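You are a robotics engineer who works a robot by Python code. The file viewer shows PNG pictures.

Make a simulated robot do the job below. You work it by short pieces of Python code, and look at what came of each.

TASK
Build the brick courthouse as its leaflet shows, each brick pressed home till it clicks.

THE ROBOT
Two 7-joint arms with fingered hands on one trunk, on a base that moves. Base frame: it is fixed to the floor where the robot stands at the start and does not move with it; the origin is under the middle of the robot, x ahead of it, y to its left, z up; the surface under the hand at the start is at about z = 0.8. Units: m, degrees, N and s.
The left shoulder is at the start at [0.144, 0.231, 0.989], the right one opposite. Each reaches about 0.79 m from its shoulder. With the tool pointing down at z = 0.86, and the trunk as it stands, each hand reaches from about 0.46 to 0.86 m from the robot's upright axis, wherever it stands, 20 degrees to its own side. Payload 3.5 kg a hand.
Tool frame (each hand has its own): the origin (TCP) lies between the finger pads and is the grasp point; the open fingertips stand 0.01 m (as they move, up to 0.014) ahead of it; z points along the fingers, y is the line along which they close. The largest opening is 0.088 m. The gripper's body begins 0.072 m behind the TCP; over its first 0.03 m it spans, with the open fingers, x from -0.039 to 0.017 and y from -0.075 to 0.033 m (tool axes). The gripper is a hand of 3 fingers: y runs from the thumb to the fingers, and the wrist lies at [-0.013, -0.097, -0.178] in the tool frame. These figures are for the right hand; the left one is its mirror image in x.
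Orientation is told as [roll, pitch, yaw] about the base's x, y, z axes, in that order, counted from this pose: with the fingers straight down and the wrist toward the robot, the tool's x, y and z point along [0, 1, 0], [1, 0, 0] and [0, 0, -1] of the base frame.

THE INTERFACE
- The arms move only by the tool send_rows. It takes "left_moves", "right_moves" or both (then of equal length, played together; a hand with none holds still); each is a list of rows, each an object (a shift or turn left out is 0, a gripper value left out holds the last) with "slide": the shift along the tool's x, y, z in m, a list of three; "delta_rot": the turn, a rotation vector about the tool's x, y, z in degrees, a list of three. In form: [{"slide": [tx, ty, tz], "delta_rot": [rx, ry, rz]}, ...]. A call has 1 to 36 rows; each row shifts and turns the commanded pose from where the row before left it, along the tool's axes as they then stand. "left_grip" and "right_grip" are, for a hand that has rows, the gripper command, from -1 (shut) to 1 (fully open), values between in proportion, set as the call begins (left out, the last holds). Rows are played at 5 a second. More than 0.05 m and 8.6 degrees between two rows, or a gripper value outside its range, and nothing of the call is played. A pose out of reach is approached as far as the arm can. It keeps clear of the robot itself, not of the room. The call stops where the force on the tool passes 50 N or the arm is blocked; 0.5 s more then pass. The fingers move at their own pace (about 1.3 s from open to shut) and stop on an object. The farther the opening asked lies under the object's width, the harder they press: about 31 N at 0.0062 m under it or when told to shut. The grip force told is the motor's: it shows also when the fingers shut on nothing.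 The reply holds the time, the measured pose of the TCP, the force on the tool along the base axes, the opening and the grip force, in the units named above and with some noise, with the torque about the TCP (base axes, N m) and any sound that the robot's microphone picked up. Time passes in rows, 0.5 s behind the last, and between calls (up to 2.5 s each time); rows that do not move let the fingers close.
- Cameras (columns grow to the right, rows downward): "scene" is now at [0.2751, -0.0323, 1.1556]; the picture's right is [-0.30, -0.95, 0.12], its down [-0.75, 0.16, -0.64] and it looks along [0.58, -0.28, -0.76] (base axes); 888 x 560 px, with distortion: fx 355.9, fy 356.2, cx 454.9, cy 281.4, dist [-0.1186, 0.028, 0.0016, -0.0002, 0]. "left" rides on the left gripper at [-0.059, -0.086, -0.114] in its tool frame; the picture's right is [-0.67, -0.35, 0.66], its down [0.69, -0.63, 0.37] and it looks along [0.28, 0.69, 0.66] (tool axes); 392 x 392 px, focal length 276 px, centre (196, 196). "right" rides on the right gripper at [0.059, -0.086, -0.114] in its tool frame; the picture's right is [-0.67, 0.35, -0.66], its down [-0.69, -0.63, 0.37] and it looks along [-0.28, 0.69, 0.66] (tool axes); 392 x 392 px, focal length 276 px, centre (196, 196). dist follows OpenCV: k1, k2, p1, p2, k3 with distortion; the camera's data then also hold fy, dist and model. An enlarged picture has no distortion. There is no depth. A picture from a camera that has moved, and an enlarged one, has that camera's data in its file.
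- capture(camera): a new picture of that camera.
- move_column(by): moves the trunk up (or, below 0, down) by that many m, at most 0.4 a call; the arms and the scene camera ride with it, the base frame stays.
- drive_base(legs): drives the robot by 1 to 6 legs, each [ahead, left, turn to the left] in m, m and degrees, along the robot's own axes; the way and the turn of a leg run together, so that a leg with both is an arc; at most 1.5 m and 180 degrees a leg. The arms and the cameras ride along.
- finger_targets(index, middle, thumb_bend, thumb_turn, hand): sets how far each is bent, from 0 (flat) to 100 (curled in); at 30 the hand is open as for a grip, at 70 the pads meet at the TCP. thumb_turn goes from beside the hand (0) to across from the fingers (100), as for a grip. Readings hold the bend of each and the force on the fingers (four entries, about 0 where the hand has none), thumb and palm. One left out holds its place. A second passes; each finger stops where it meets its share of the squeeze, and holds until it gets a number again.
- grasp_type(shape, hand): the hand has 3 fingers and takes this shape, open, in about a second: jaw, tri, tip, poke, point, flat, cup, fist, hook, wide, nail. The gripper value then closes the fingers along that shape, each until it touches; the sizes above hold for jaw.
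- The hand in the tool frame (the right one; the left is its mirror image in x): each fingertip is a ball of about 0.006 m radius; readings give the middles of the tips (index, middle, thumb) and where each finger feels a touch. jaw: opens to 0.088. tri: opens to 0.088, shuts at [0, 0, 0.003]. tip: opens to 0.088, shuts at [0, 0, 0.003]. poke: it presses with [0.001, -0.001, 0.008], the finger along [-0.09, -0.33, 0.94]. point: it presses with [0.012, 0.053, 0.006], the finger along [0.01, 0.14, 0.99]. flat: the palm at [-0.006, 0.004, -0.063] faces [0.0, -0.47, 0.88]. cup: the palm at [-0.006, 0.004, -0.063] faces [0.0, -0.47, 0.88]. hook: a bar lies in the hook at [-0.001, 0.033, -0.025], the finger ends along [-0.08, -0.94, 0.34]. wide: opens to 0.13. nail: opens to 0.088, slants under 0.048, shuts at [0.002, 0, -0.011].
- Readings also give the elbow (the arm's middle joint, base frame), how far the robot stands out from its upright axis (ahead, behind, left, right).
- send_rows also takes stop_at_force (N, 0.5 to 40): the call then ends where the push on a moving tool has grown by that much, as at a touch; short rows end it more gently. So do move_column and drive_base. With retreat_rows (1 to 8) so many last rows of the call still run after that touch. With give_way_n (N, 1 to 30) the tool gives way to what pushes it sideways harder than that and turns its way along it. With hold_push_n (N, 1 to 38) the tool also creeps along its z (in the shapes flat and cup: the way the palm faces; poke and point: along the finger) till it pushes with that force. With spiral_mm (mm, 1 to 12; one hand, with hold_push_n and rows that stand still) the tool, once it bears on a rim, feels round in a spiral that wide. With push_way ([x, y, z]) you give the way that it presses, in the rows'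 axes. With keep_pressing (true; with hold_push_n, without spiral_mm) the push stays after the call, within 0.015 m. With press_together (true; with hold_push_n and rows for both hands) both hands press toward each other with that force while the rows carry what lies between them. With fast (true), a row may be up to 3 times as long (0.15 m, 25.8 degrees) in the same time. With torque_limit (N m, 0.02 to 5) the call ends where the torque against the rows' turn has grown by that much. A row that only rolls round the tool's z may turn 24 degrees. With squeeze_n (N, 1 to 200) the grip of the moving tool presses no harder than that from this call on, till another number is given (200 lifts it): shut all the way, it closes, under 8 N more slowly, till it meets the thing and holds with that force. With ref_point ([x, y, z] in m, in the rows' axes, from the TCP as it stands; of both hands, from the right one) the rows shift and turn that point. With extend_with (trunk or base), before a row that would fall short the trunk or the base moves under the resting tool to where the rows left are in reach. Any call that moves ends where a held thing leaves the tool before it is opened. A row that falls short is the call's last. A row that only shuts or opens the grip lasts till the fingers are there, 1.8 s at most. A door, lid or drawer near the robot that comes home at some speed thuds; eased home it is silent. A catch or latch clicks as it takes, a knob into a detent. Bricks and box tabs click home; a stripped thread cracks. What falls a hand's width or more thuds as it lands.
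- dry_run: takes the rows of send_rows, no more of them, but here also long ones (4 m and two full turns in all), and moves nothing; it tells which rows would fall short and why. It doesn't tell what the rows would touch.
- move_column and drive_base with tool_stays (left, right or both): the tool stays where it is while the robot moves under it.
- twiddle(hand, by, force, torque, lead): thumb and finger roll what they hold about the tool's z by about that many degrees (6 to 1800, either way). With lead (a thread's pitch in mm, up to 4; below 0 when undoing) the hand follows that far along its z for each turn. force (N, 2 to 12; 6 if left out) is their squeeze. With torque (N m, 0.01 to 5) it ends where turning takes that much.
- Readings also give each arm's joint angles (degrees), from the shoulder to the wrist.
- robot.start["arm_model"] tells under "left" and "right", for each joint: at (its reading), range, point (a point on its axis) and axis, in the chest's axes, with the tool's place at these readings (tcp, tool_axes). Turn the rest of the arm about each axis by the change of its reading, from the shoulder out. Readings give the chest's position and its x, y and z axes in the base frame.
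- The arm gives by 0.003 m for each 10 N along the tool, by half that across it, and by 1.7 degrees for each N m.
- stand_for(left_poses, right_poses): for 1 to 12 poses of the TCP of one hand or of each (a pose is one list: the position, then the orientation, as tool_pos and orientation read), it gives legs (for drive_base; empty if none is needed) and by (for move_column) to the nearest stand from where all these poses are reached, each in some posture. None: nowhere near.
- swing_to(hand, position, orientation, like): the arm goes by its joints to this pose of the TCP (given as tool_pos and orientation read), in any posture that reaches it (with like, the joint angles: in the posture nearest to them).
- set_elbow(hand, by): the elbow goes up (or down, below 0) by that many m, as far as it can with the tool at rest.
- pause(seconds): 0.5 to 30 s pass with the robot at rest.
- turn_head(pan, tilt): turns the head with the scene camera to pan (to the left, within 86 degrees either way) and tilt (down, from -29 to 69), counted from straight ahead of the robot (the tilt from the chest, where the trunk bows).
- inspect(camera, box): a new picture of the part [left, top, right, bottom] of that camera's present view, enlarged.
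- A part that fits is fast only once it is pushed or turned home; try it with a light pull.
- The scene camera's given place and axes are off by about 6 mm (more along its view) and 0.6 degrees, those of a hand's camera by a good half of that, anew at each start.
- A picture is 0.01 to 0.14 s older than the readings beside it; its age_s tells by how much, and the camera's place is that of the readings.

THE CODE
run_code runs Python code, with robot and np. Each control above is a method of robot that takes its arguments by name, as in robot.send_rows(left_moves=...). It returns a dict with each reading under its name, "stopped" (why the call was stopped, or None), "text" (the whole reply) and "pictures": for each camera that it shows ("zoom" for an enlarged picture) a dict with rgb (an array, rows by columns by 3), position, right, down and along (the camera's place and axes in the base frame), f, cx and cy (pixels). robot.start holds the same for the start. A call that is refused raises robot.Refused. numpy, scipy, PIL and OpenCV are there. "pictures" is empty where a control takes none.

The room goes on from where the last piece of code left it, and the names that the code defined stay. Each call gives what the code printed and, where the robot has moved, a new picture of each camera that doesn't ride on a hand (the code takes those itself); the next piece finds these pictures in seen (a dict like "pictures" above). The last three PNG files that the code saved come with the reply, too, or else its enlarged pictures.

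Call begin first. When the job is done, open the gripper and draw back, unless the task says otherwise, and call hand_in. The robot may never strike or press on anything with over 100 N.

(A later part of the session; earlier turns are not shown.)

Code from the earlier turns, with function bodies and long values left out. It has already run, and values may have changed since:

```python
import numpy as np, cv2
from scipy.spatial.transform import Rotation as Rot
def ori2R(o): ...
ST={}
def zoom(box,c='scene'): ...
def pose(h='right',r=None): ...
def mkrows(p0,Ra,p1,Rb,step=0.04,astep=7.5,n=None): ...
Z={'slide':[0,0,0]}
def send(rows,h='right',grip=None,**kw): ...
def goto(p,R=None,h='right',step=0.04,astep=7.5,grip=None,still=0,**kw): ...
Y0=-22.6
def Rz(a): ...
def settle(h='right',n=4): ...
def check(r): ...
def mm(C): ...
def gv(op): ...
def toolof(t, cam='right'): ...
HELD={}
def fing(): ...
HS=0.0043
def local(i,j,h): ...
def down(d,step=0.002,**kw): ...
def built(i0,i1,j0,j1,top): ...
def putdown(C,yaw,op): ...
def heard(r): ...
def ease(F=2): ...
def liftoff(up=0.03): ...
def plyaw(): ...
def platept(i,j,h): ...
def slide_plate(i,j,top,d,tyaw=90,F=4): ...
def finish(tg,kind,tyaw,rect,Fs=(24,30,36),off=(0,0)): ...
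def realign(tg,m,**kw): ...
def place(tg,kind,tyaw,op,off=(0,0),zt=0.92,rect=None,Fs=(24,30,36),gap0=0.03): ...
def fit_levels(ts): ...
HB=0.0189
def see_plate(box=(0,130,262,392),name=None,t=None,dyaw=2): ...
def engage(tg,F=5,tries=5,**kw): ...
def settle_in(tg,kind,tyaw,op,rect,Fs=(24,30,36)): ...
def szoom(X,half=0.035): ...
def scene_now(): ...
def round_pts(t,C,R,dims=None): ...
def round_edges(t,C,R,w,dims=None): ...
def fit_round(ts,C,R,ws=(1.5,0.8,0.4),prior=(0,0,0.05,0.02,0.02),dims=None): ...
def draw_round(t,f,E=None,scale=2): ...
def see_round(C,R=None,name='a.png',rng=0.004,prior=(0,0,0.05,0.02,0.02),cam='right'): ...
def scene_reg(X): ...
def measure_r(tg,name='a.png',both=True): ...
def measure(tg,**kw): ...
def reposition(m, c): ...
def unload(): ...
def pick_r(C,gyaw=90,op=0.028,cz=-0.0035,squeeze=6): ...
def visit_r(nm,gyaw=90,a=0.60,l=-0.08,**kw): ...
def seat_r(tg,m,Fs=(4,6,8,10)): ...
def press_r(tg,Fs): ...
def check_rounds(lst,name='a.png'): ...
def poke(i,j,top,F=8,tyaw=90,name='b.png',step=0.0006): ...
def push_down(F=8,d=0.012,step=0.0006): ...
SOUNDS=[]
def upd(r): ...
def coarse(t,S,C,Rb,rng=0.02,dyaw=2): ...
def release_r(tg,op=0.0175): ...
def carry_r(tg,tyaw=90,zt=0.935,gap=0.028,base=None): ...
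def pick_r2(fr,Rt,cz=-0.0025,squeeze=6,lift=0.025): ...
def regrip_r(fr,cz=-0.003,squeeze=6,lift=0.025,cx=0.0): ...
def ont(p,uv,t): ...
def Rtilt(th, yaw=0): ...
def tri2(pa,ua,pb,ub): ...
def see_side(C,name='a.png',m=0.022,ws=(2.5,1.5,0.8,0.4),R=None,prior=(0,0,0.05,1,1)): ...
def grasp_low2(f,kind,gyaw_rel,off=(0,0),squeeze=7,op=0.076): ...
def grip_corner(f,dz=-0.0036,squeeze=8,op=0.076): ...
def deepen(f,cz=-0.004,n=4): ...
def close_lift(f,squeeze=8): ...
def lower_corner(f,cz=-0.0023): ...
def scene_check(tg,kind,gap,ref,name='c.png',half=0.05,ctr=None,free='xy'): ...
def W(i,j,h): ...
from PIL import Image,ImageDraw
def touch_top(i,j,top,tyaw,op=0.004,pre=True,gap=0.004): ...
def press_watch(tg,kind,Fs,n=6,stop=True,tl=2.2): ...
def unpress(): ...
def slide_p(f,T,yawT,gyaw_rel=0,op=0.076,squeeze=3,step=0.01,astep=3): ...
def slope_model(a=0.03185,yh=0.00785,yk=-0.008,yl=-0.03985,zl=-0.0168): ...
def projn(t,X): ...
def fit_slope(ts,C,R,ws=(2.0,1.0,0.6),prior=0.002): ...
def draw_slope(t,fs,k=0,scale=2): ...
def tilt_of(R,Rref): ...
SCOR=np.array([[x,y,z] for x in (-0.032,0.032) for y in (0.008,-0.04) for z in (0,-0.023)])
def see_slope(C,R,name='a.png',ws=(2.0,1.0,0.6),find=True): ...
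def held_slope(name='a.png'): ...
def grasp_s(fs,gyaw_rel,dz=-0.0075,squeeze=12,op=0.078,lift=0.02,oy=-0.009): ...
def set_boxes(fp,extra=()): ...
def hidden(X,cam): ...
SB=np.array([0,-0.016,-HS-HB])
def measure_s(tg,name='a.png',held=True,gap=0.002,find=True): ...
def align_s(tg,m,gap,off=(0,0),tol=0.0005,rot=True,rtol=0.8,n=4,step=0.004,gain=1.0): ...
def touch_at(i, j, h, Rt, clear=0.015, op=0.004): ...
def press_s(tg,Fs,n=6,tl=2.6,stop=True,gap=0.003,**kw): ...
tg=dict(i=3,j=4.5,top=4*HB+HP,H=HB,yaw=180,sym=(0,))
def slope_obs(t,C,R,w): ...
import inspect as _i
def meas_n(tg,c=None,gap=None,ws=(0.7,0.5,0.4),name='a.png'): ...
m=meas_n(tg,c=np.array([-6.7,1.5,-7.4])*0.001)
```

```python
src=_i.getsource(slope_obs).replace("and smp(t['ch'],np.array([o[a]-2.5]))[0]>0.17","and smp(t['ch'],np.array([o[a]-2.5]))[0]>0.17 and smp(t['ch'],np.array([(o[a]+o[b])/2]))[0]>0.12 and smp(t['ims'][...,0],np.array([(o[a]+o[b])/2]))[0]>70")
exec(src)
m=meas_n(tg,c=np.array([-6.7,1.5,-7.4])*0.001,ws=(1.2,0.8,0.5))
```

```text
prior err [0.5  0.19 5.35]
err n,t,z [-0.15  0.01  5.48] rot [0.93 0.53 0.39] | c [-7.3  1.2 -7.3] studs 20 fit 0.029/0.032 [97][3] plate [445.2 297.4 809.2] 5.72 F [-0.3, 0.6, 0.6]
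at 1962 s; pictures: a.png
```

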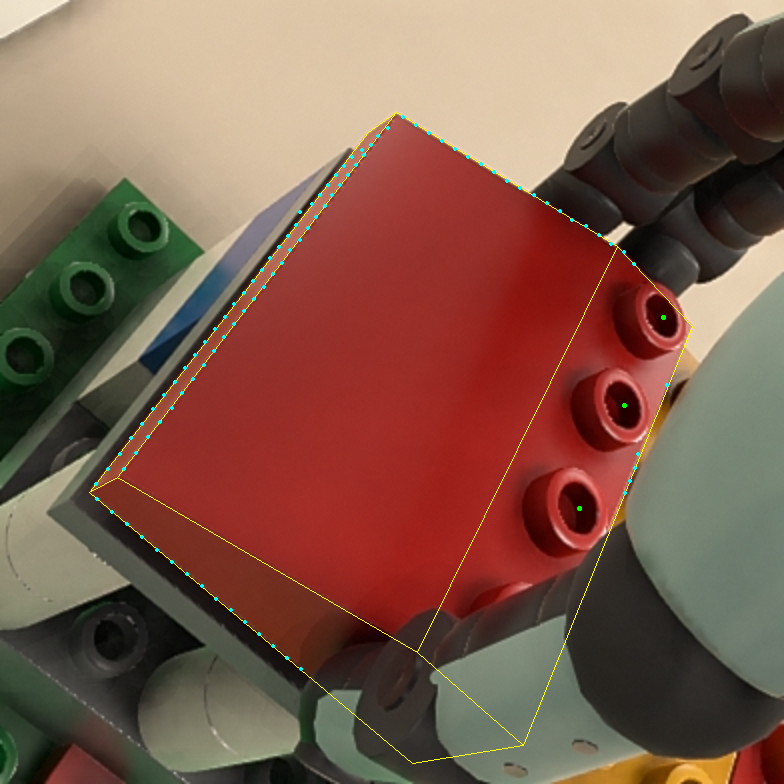

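```python
HELD.update(c=m['fs']['Rt'].T@(m['fs']['C']-m['fs']['P']),R=m['fs']['Rt'].T@m['fs']['R'])
r=down(0.005,0.001,stop_at_force=2);print(r['stopped'],r['right_ft_force'])
r=send([Z]*5,hold_push_n=5);print(r['stopped'],r['right_ft_force'],heard(r))
m=meas_n(tg,c=HELD['c'],ws=(1.2,0.8,0.5));fing()
```

```text
stopped in row 2 (right hand): the force on the tool changed by as much as was asked; the commanded pose now lies on the row's line, as far along as the tool got [-0.6, -0.4, 1.6]
None [1.3, -0.7, 4.7] None
prior err [-0.22 -0.24  3.9 ]
err n,t,z [-0.21  0.19  4.81] rot [1.07 0.14 0.09] | c [-7.3  1.3 -7.9] studs 20 fit 0.038/0.040 [95][3] plate [446.2 298.3 808.5] 5.88 F [1.3, -0.7, 4.7]
   tips [[6.6, 34.3, 3.3], [-7.5, 34.9, 4.4], [-0.9, -35.9, 1.6]] forces [6.2, 6.1, 0.0, 0.1, 11.7, 0.0] open 0.0574 gf 12.5 ['right_touch: [[0.0075, 0.0318, 0.0027], [-0.0069, 0.0308, 0.0032], [0.0, -0.033, 0.0019]]']
at 1964 s; pictures: scene, a.png
```

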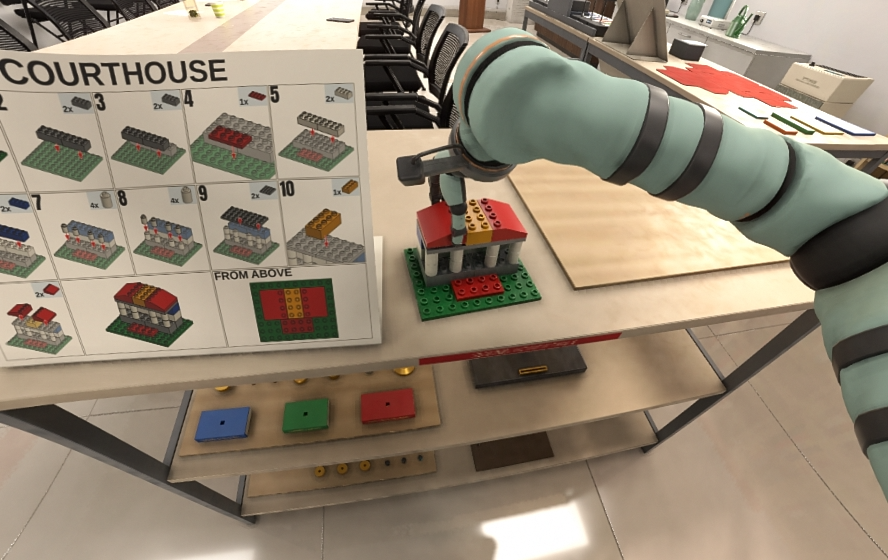

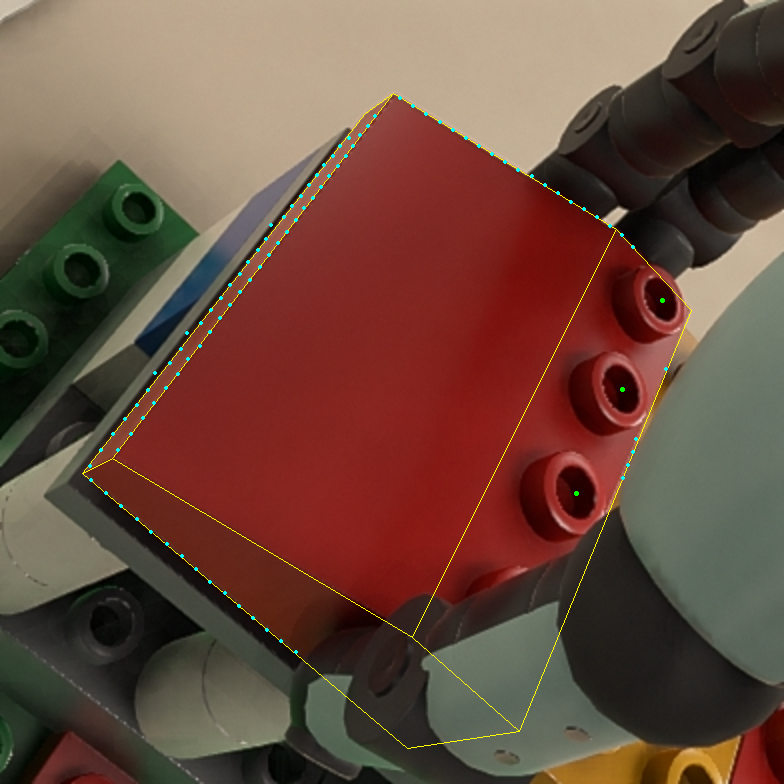

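```python
print(HS)
t=szoom(platept(2.5,3,4*HB),0.05)
```

```text
0.0043
at 1964 s; pictures: 3381_zoom.png
```

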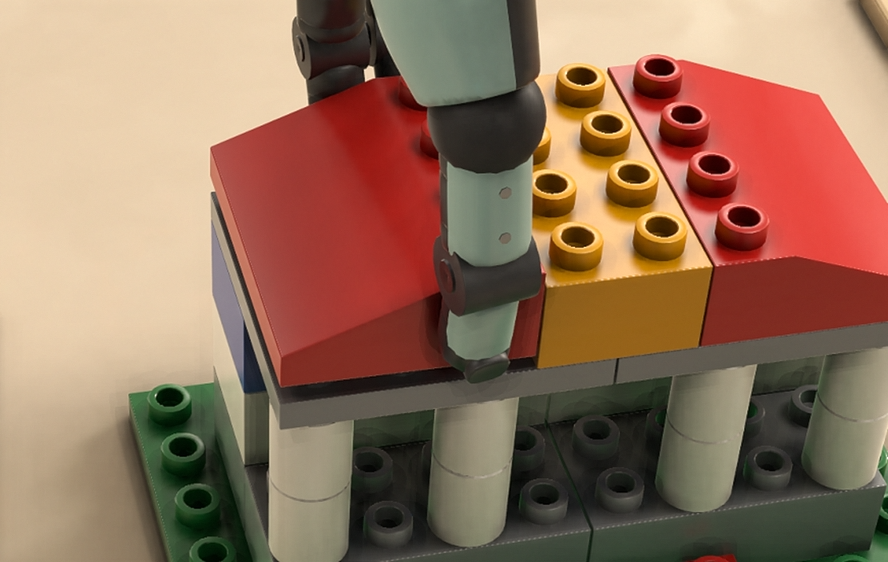

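```python
r=send([Z]*5,hold_push_n=7);print(r['stopped'],r['right_ft_force'],heard(r))
m=meas_n(tg,c=HELD['c'],ws=(1.2,0.8,0.5),name=None)
ease(1); r=send([Z]*3,grip=-1,squeeze_n=2); r=send([Z]*2,grip=gv(0.066)); print(r['stopped']); r=send([Z]*3,grip=gv(0.078)); print(r['stopped']); fing()
P,R=pose(); r=send(mkrows(P,R,P+[0,0,0.018],R,0.003)); print(r['stopped'],r['right_ft_force'])
r=goto(P+[0,0,0.035],step=0.006); settle()
m=meas_n(tg,gap=0.004,ws=(1.5,0.8,0.5))
t=szoom(platept(2.5,3,4*HB),0.05); Image.fromarray(t['rgb']).save('b.png')
```

```text
None [-1.2, 0.2, 5.5] None
prior err [-0.18 -0.4   3.52]
err n,t,z [-0.15  0.14  4.75] rot [1.22 0.25 0.09] | c [-7.2  1.3 -8.1] studs 20 fit 0.030/0.046 [97][3] plate [446.3 298.3 808.5] 5.88 F [-1.2, 0.2, 5.5]
eased [1.3, 0.5, 0.3] None
None
None
   tips [[7.3, 44.5, 2.8], [-6.5, 45.4, 2.8], [0.0, -45.5, 1.7]] forces [0.1, 0.1, 0.0, 0.1, 0.1, 0.1] open 0.0756 gf 0.0 []
None [-0.9, -0.4, 0.2]
prior err [-0.05  0.04  4.  ]
err n,t,z [-0.31  0.39  4.02] rot [ 0.92 -0.29  0.14] | c [-6.3  1.8 26.1] studs 20 fit 0.091/0.033 [116][4] plate [445.6 297.3 808.5] 5.81 F [-0.1, 0.2, 0.0]
at 1973 s; pictures: scene, a.png, b.png
```

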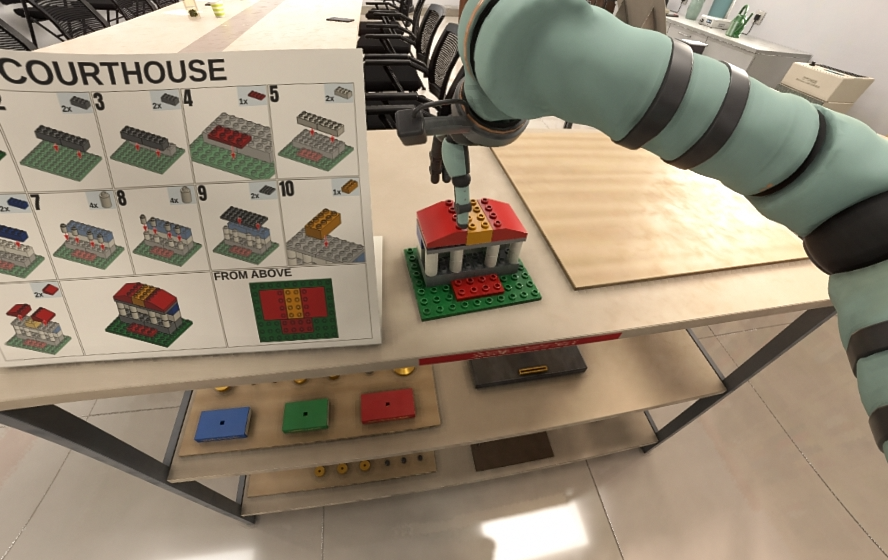

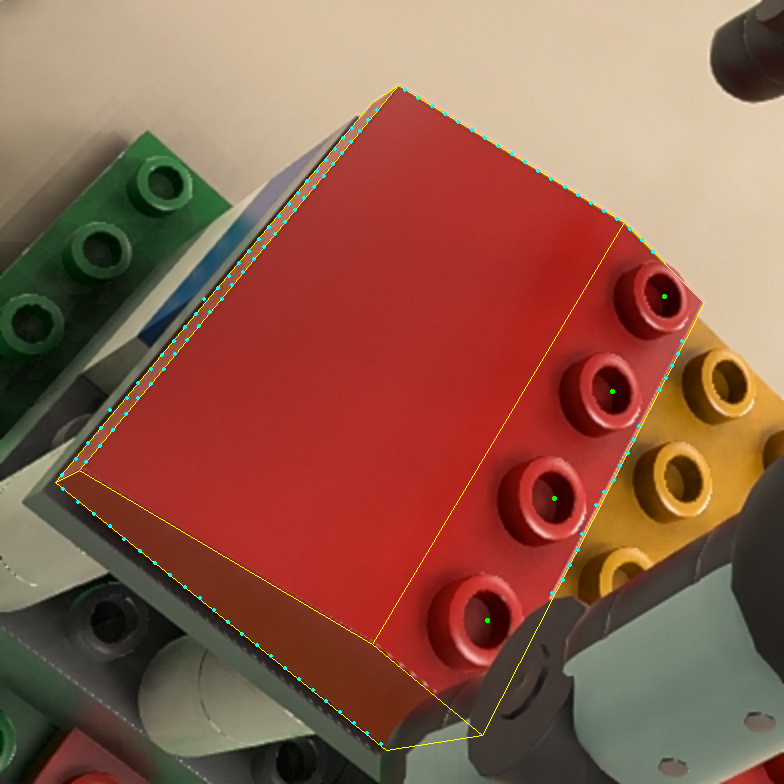

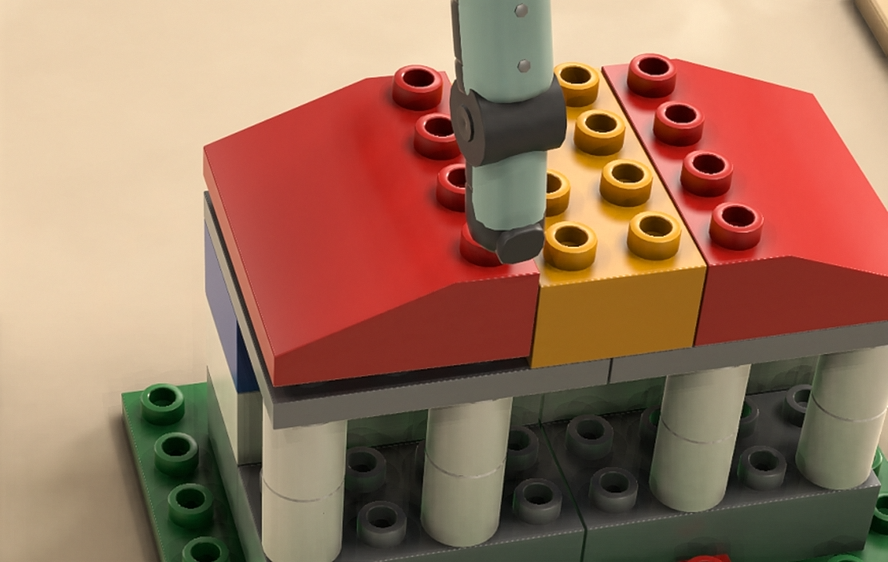

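```python
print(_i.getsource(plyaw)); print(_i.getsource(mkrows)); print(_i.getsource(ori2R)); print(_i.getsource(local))
P,R=pose();print(mm(P),ST['right_orientation'] if 'right_orientation' in ST else [k for k in ST])
print(SCOR*1000)
for a in (-30,-60,-90):
    R1=Rz(a)@R
    rows=mkrows(P,R,P+[0,0,0.02],R,0.02)+mkrows(P+[0,0,0.02],R,P+[0,0,0.02],R1,0.02,8)+mkrows(P+[0,0,0.02],R1,P+[0,0,-0.03],R1,0.02,8)
    d=robot.dry_run(right_moves=rows);print(a,d['text'][:400])
```

```text
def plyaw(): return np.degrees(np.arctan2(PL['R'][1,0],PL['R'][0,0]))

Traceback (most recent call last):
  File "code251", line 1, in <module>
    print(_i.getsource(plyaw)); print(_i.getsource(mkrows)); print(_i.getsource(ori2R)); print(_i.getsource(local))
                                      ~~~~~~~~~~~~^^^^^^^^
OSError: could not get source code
at 1973 s; pictures: none, as the robot has not moved
```

```python
P,R=pose();print(mm(P),R.round(2),[k for k in ST])
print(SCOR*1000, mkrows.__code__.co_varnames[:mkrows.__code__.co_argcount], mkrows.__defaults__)
for a in (-30,-60,-90):
    R1=Rz(a)@R
    rows=mkrows(P,R,P+[0,0,0.02],R,0.02)+mkrows(P+[0,0,0.02],R,P+[0,0,0.02],R1,0.02,8)+mkrows(P+[0,0,0.02],R1,P+[0,0,-0.03],R1,0.02,8)
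    d=robot.dry_run(right_moves=rows);print(a,d['text'][:400])
```

```text
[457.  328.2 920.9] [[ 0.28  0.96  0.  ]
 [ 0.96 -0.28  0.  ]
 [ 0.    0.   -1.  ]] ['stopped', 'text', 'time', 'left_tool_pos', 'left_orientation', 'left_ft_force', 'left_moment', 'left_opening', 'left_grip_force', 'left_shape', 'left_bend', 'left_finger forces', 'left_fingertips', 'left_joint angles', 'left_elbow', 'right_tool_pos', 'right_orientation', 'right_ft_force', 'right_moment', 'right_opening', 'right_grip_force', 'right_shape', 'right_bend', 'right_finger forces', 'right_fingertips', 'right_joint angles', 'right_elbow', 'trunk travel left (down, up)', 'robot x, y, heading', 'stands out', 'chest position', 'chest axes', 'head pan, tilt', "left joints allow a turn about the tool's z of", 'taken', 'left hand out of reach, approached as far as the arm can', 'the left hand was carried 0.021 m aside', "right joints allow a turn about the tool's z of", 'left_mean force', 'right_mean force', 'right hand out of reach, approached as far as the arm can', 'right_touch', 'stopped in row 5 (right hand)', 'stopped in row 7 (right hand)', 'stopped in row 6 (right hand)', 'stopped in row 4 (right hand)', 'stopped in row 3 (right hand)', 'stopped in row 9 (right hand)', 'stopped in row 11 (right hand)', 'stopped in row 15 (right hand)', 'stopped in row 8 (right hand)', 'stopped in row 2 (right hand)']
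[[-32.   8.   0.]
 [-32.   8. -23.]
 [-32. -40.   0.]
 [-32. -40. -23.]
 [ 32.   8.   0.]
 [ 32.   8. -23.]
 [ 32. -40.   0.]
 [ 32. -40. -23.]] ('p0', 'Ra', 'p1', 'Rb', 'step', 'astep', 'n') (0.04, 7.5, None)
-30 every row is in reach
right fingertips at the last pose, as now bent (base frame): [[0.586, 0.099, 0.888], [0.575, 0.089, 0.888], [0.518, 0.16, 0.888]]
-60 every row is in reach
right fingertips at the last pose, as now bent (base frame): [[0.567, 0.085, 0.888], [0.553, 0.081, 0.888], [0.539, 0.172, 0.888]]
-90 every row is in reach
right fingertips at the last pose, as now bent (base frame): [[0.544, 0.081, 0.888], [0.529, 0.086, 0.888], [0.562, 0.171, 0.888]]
at 1973 s; pictures: scene
```

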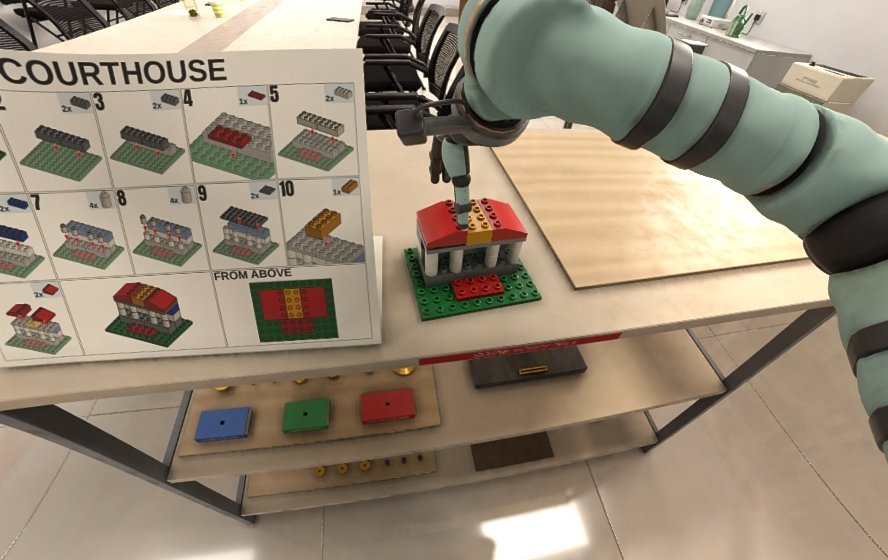

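```python
P,R=pose();check(goto(P+[0,0,0.015],step=0.006))
r=robot.grasp_type(shape='tip',hand='right');upd(r);fing()
r=send([Z]*6,grip=gv(0.004),squeeze_n=12);fing();print(ST['right_bend'])
r=send([Z]*3,grip=-1,squeeze_n=12);fing();print(ST['right_bend'])
P,R=pose();t=szoom(P,0.06)
```

```text
tips [[1.6, 49.0, 2.0], [-7.5, -3.3, -35.4], [0.5, -49.2, 0.7]] forces [0.0, 0.0, 0.1, 0.0, 0.0, 0.0] open 0.0876 gf 0.2 []
   tips [[1.4, 7.7, 2.8], [-8.3, -3.8, -39.4], [1.2, -8.4, 2.0]] forces [0.0, 0.0, 0.0, 0.0, 0.0, 0.0] open 0.0057 gf 0.0 []
[68.0, 93.0, 67.0, 100.0]
   tips [[3.0, 1.4, 3.2], [-8.3, -3.0, -45.2], [-3.8, -3.9, 2.7]] forces [0.0, 0.0, 0.1, 0.0, 0.0, 0.0] open 0.0 gf 11.8 []
[71.0, 97.0, 70.0, 100.0]
at 1980 s; pictures: scene, 3406_zoom.png
```

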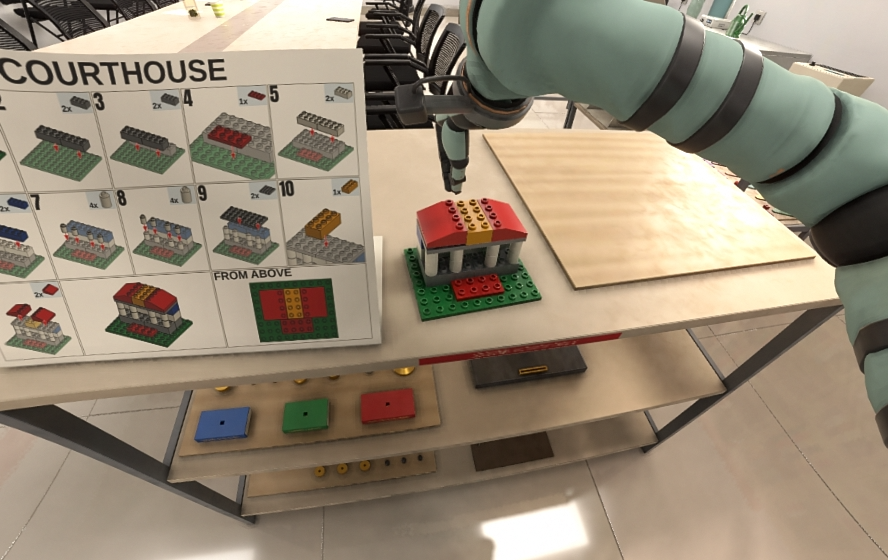

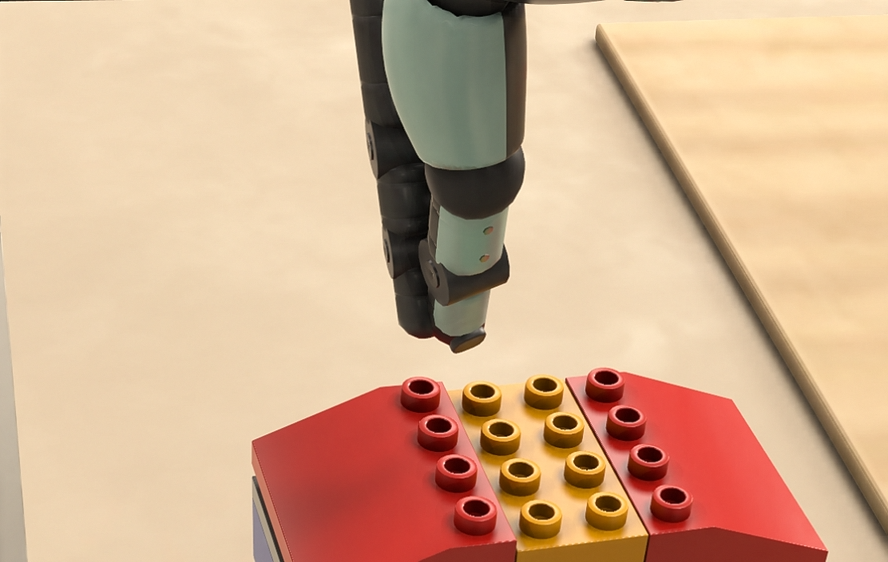

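```python
r=send([Z]*4,grip=gv(0.012),squeeze_n=200);r=send([Z]*3,grip=gv(0.004));fing()
P,R=pose()
fp=see_plate();Rt=R.copy();print(np.degrees(np.arctan2(Rt[1,1],Rt[0,1]))-plyaw())
touch_at(2.0,4.59,tg['top']-0.004,Rt,clear=0.016)
r=send([Z]*6,hold_push_n=6);print(r['right_mean force'],heard(r));fing()
m=meas_n(tg,gap=0.0036,ws=(1.5,0.8,0.5))
t=szoom(platept(2.5,3,4*HB),0.05); Image.fromarray(t['rgb']).save('b.png')
```

```text
tips [[0.9, 8.1, 3.7], [-7.8, -3.7, -38.9], [0.0, -8.6, 2.3]] forces [0.0, 0.0, 0.0, 0.0, 0.0, 0.0] open 0.0036 gf 0.1 []
0.25626492686293645
touch at 15.6 [0.4, -0.1, 0.4] True
   tips [[0.9, 8.1, 3.7], [-7.8, -3.7, -38.9], [0.2, -9.0, 2.1]] forces [0.1, 0.1, 0.1, 0.0, 0.0, 0.0] open 0.0042 gf 0.1 []
[-0.19, 0.82, 5.82] None
   tips [[0.9, 8.1, 3.7], [-7.8, -3.7, -38.9], [0.7, -7.6, 3.1]] forces [0.0, 0.0, 0.0, 0.1, 6.1, 0.0] open 0.0028 gf 0.1 ['right_touch: [-, -, [-0.0042, -0.0096, 0.0092]]']
prior err [-0.04  0.05  3.6 ]
err n,t,z [-0.27  0.51  3.82] rot [ 0.61 -0.19 -0.04] | c [-14.9   0.2   8.1] studs 24 fit 0.078/0.034 [110][2] plate [445.8 297.6 808.6] 5.85 F [-0.5, 0.4, 6.4]
at 1989 s; pictures: scene, a.png, b.png
```

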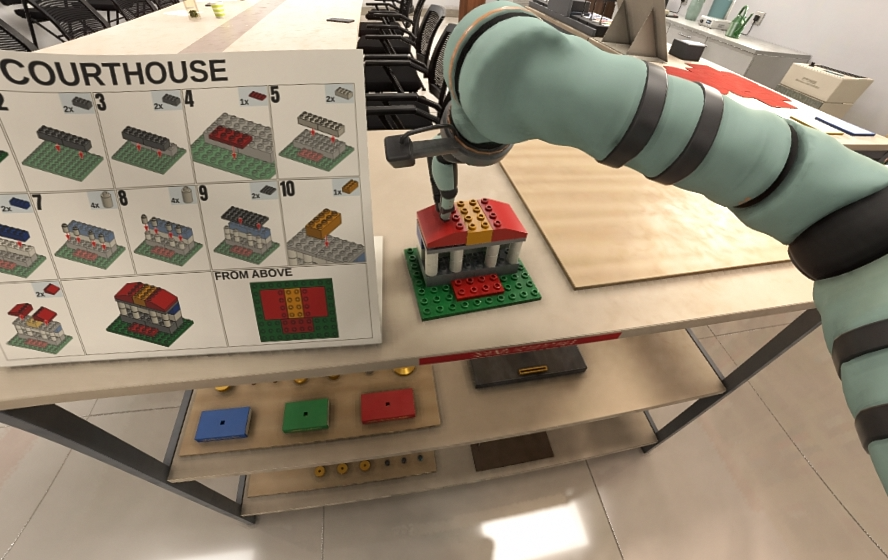

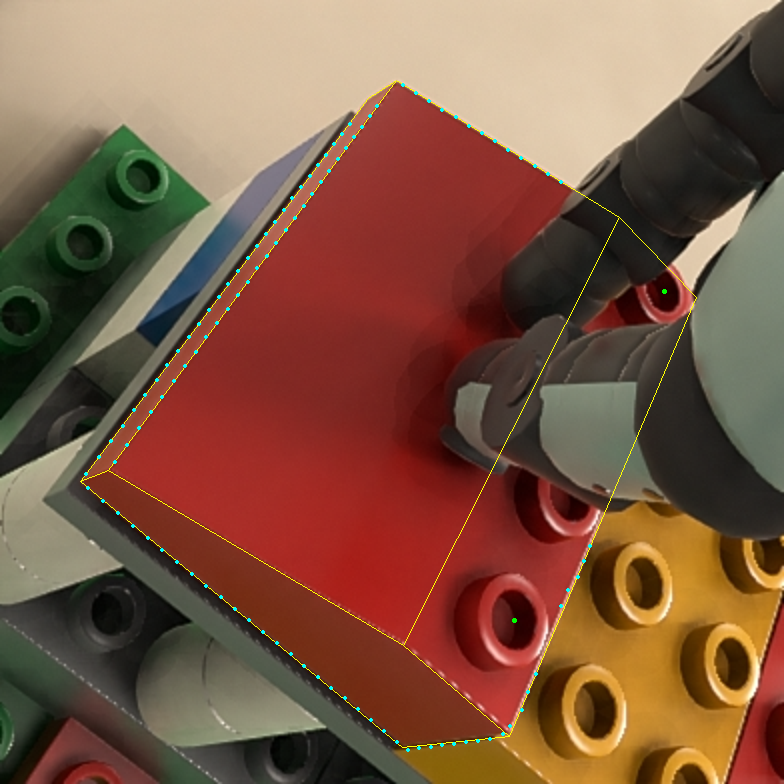

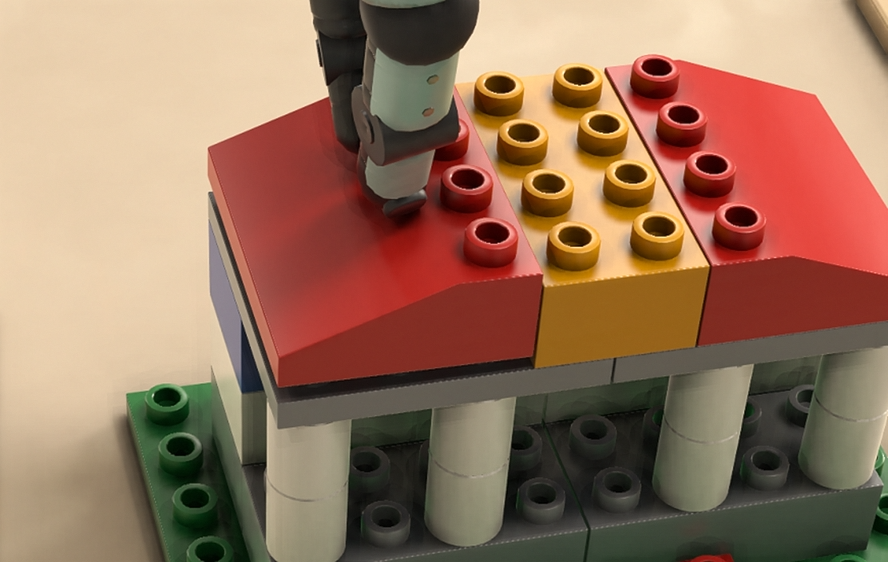

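```python
ease(1)
P,R=pose();check(goto(P+[0,0,0.005],step=0.002))
P,R=pose();check(goto(P+R[:,0]*0.0035+R[:,1]*0.003,step=0.002));settle()
r=down(0.010,0.001,stop_at_force=2.5);print(r['stopped'])
for F in (6,12):
    r=send([Z]*6,hold_push_n=F);print(r['right_mean force'],ST['right_moment'],heard(r));fing()
    m=meas_n(tg,gap=0.0036,ws=(1.5,0.8,0.5))
```

```text
eased [-0.6, 0.4, 1.0] None
stopped in row 8 (right hand): the force on the tool changed by as much as was asked; the commanded pose now lies on the row's line, as far along as the tool got
[-0.75, 0.56, 4.77] [-0.02, 0.07, 0.02] None
   tips [[0.9, 8.1, 3.7], [-7.8, -3.7, -38.9], [-0.5, -9.5, 1.8]] forces [0.6, 0.0, 0.0, 0.0, 4.6, 0.0] open 0.0039 gf 0.1 ['right_touch: [[-0.0043, 0.0091, 0.0104], -, [-0.005, -0.0097, 0.0093]]']
prior err [-0.04  0.06  3.6 ]
err n,t,z [-0.16  0.35  3.58] rot [ 0.16 -0.33  0.  ] | c [-18.4  -2.4   6.2] studs 24 fit 0.083/0.041 [109][2] plate [446.2 299.2 808.6] 5.84 F [-0.6, 2.1, 6.7]
[-1.04, 1.23, 11.6] [0.01, 0.15, -0.01] None
   tips [[0.9, 8.1, 3.7], [-7.8, -3.7, -38.9], [-0.1, -8.8, 2.8]] forces [0.0, 0.1, 0.0, 0.0, 12.6, 0.0] open 0.0019 gf 0.0 ['right_touch: [-, -, [-0.0044, -0.0098, 0.0093]]']
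prior err [-0.05  0.05  3.6 ]
err n,t,z [-0.19  0.4   3.43] rot [ 0.39 -0.47  0.03] | c [-19.   -1.8   6.3] studs 24 fit 0.071/0.052 [110][2] plate [445.8 298.3 808.8] 5.87 F [-1.4, 1.6, 13.6]
at 1998 s; pictures: scene, a.png
```

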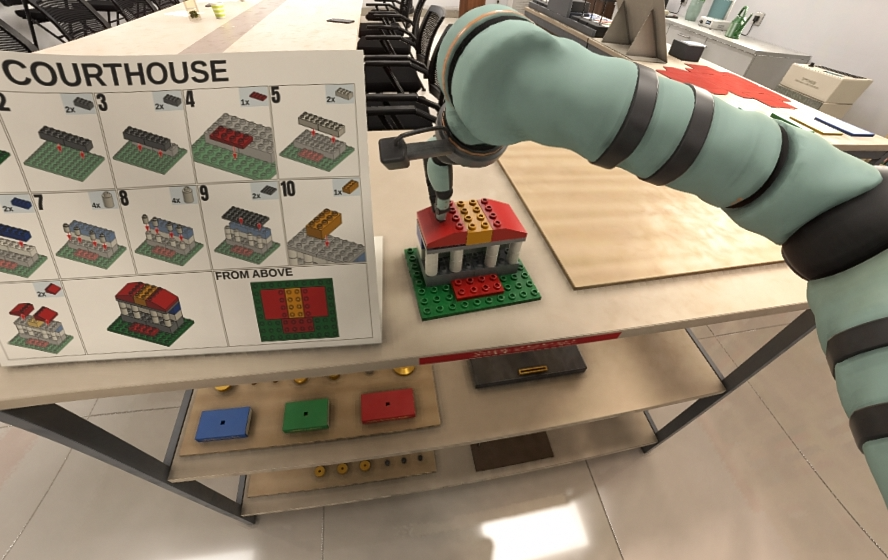

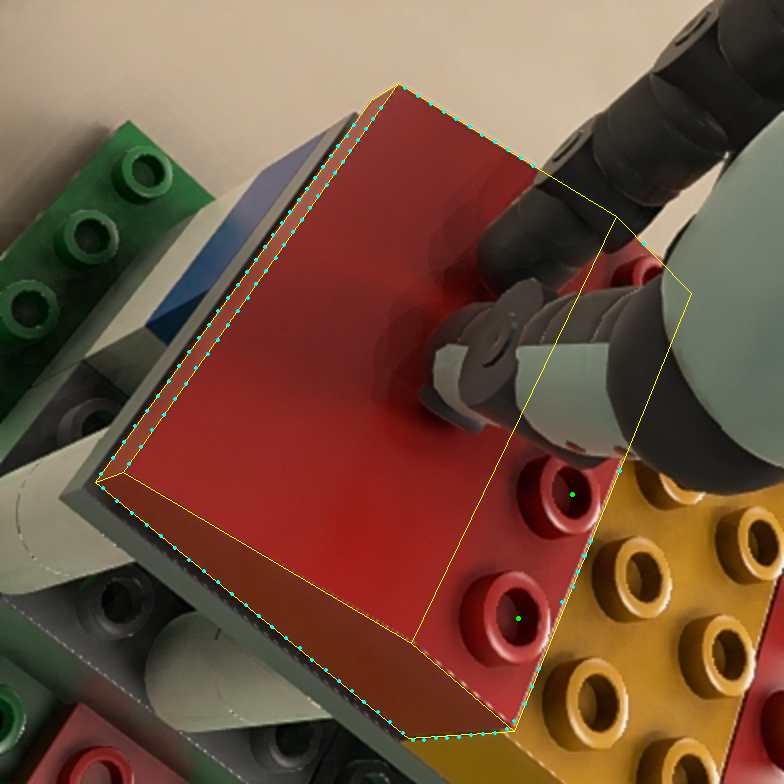

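```python
ease(1)
P,R=pose();check(goto(P+[0,0,0.004],step=0.002))
P,R=pose();check(goto(P+R[:,0]*0.0005+R[:,1]*0.005,step=0.002));settle()
r=down(0.010,0.001,stop_at_force=2.5);print(r['stopped'])
g=0.0034
for F in (8,14,20,24):
    r=send([Z]*6,hold_push_n=F);h=heard(r);print(F,r['right_mean force'],ST['right_moment'],h,r['stopped']);fing()
    m=meas_n(tg,gap=g,ws=(1.5,0.8,0.5));g=m['e'][2]
    if h or np.abs(m['er']).max()>3: break
```

```text
eased [-0.4, 1.1, 1.5] None
stopped in row 7 (right hand): the force on the tool changed by as much as was asked; the commanded pose now lies on the row's line, as far along as the tool got
8 [0.55, 0.53, 6.52] [0.0, 0.1, 0.02] None None
   tips [[0.9, 8.1, 3.7], [-7.8, -3.7, -38.9], [0.7, -7.6, 1.2]] forces [0.1, 0.1, 0.0, 0.0, 7.7, 0.1] open 0.0036 gf 0.1 ['right_touch: [-, -, [-0.0055, -0.0097, 0.0092]]']
prior err [-0.04  0.04  3.4 ]
err n,t,z [-0.13  0.29  3.33] rot [ 0.33 -0.45  0.03] | c [-19.4  -7.6   5.9] studs 19 fit 0.088/0.052 [113][2] plate [445.  296.1 809.9] 5.77 F [0.2, 0.3, 8.8]
14 [-0.62, 1.31, 13.7] [-0.03, 0.16, -0.01] None None
   tips [[0.9, 8.1, 3.7], [-7.8, -3.7, -38.9], [0.7, -7.6, 1.2]] forces [0.1, 0.0, 0.1, 0.0, 13.3, 0.0] open 0.0033 gf 0.0 ['right_touch: [-, -, [-0.0053, -0.0095, 0.0087]]']
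prior err [-0.04  0.05  3.33]
err n,t,z [-0.18  0.44  3.4 ] rot [ 0.27 -0.39  0.03] | c [-19.8  -7.3   5.9] studs 22 fit 0.081/0.043 [115][2] plate [445.1 296.  809.6] 5.78 F [-0.7, 0.8, 13.9]
20 [0.54, 0.9, 18.81] [-0.05, 0.24, -0.03] None None
   tips [[1.8, 6.8, 3.0], [-7.8, -3.7, -38.9], [0.7, -7.6, 1.2]] forces [0.0, 0.0, 0.1, 0.0, 19.7, 0.0] open 0.006 gf 0.0 ['right_touch: [-, -, [-0.0053, -0.0089, 0.0091]]']
prior err [-0.04  0.05  3.4 ]
err n,t,z [-0.23  0.48  3.27] rot [ 0.52 -0.1   0.05] | c [-19.6  -7.    5.5] studs 19 fit 0.099/0.051 [113][2] plate [444.8 297.1 809.2] 5.74 F [-0.4, 1.3, 20.7]
24 [0.14, 1.01, 22.87] [-0.06, 0.21, -0.02] None None
   tips [[1.8, 7.8, 3.1], [-7.8, -3.7, -38.9], [0.0, -6.9, 3.2]] forces [0.0, 0.0, 0.1, 0.0, 24.2, 0.0] open 0.0046 gf 0.1 ['right_touch: [-, -, [-0.0052, -0.0085, 0.0083]]']
prior err [-0.04  0.05  3.27]
err n,t,z [-0.65  1.13  3.16] rot [ 2.86  0.21 -0.04] | c [-20.3  -7.    5.9] studs 19 fit 0.073/0.183 [111][2] plate [445.9 297.6 809.9] 5.77 F [1.1, -0.5, 25.3]
at 2009 s; pictures: scene, a.png
```

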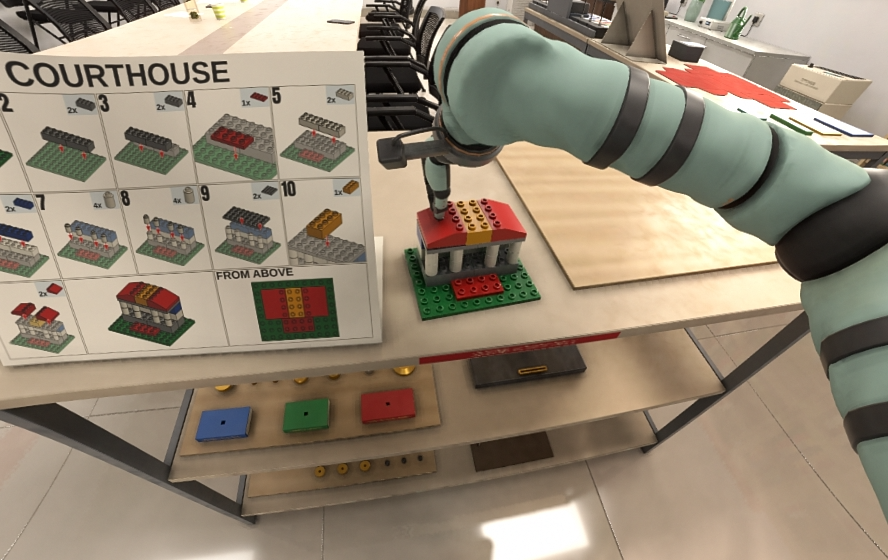

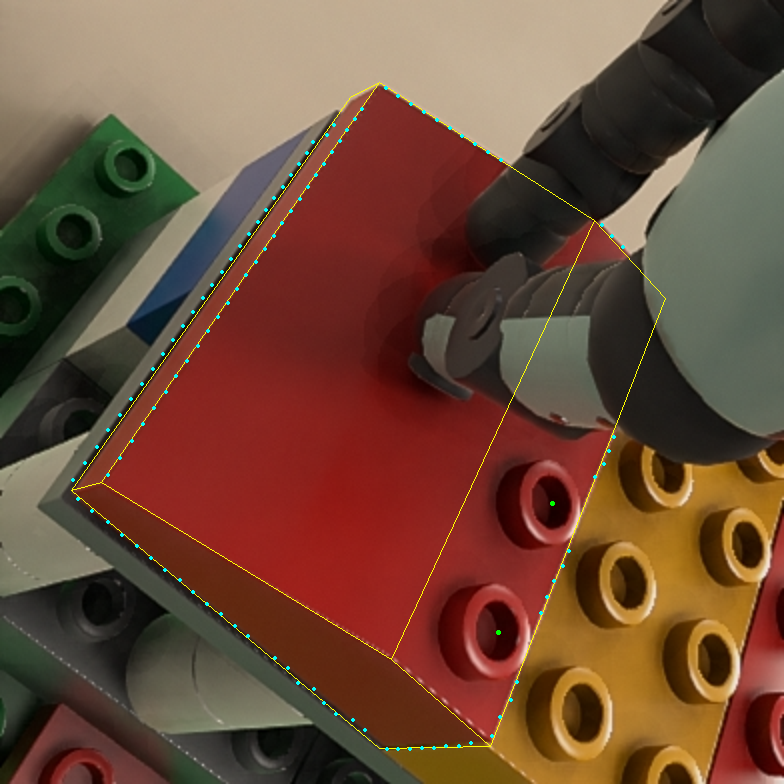

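```python
for F in (28,32):
    r=send([Z]*6,hold_push_n=F);h=heard(r);print(F,r['right_mean force'],ST['right_moment'],h,r['stopped']);fing()
    try: m=meas_n(tg,gap=0.001,ws=(1.5,0.8,0.5))
    except Exception as e: print(e)
    if h: break
t=szoom(platept(2.5,3,4*HB),0.05); Image.fromarray(t['rgb']).save('b.png')
```

```text
*** SOUND 2011.1 click
28 [0.52, 1.56, 24.77] [-0.01, 0.14, -0.07] click None
   tips [[1.3, 1.4, 1.7], [-7.9, -2.7, -40.4], [1.0, -3.9, 0.2]] forces [0.0, 0.1, 0.1, 0.1, 32.5, 0.1] open 0.0092 gf 30.0 ['right_touch: [-, -, [-0.0007, -0.0031, 0.0053]]']
prior err [-0.01  0.02  1.  ]
err n,t,z [-0.33  0.67  0.63] rot [ 0.21 -0.29 -0.02] | c [-20.9  -5.4   3.3] studs 20 fit 0.085/0.062 [112][2] plate [444.6 298.6 808.8] 5.80 F [-4.9, 5.0, 20.0]
at 2011 s; pictures: scene, a.png, b.png
```

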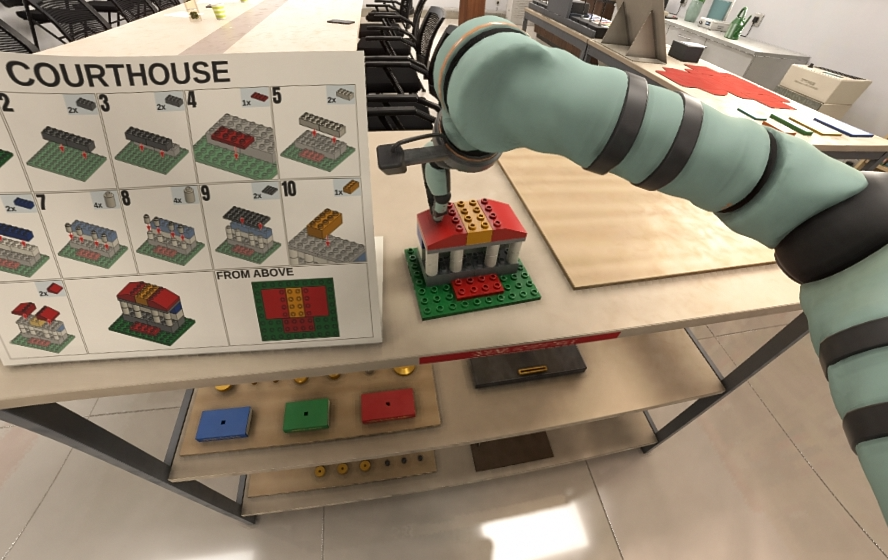

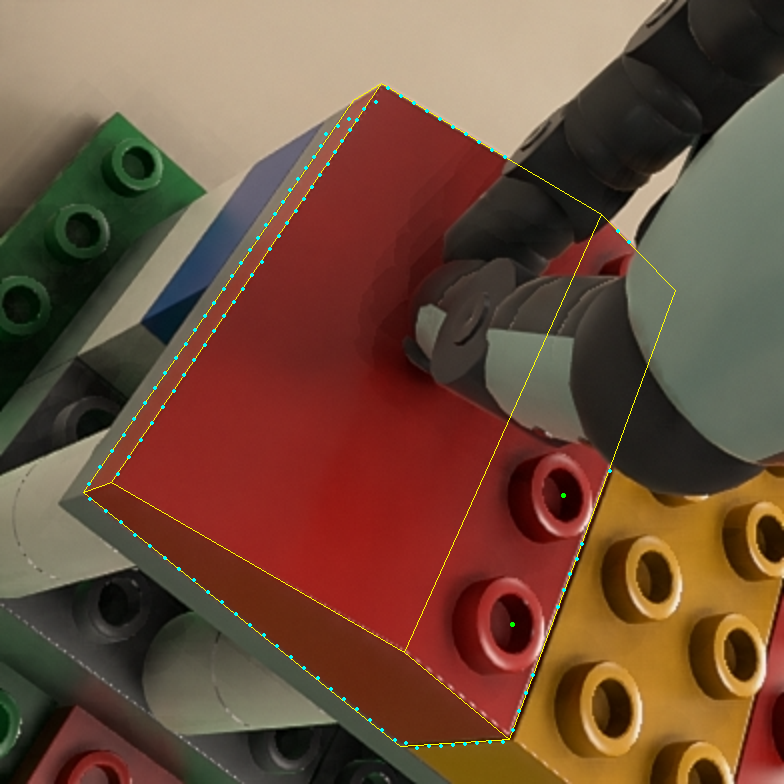

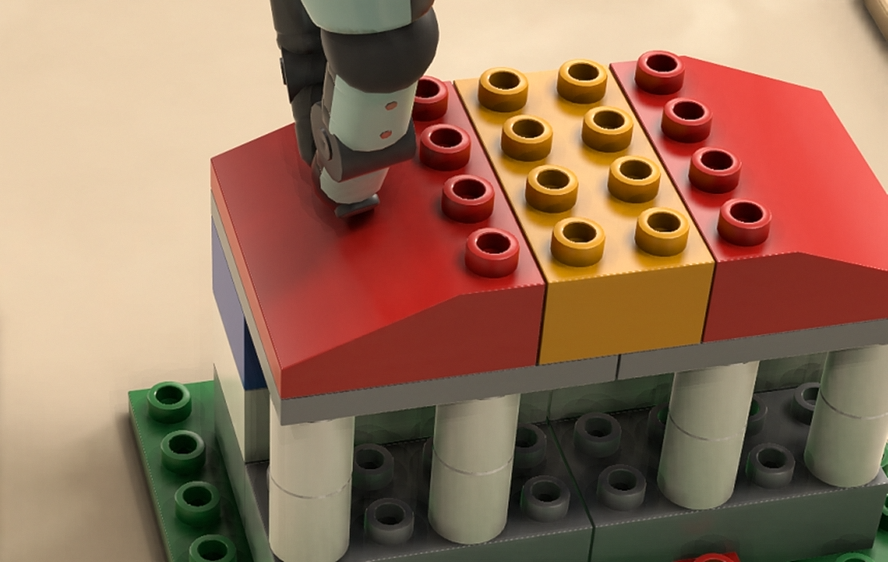

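```python
unpress()
P,R=pose();check(goto(P+[0,0,0.04],step=0.008));settle()
print(SOUNDS[-8:])
try: built(1,3,3,6,tg['top'])
except Exception as e: print(e)
fp=see_plate();print(mm(fp['C']),fp['yaw']-Y0)
t=szoom(platept(4.5,3.5,2*HB),0.075); Image.fromarray(t['rgb']).save('b.png')
t=zoom([0,255,345,365]); Image.fromarray(t['rgb']).save('c.png')
t=zoom([90,268,210,350]); Image.fromarray(t['rgb']).save('d.png')
```

```text
eased [0.1, 0.5, 1.8]
[(1042.2, 'click'), (1108.4, 'click'), (1298.0, 'click'), (1514.4, 'click'), (1714.7, 'click'), (1806.7, 'click'), (1880.8, 'click'), (2011.1, 'click')]
[447.6 294.4 810.5] 5.656052220353178
at 2019 s; pictures: scene, b.png, c.png, d.png
```

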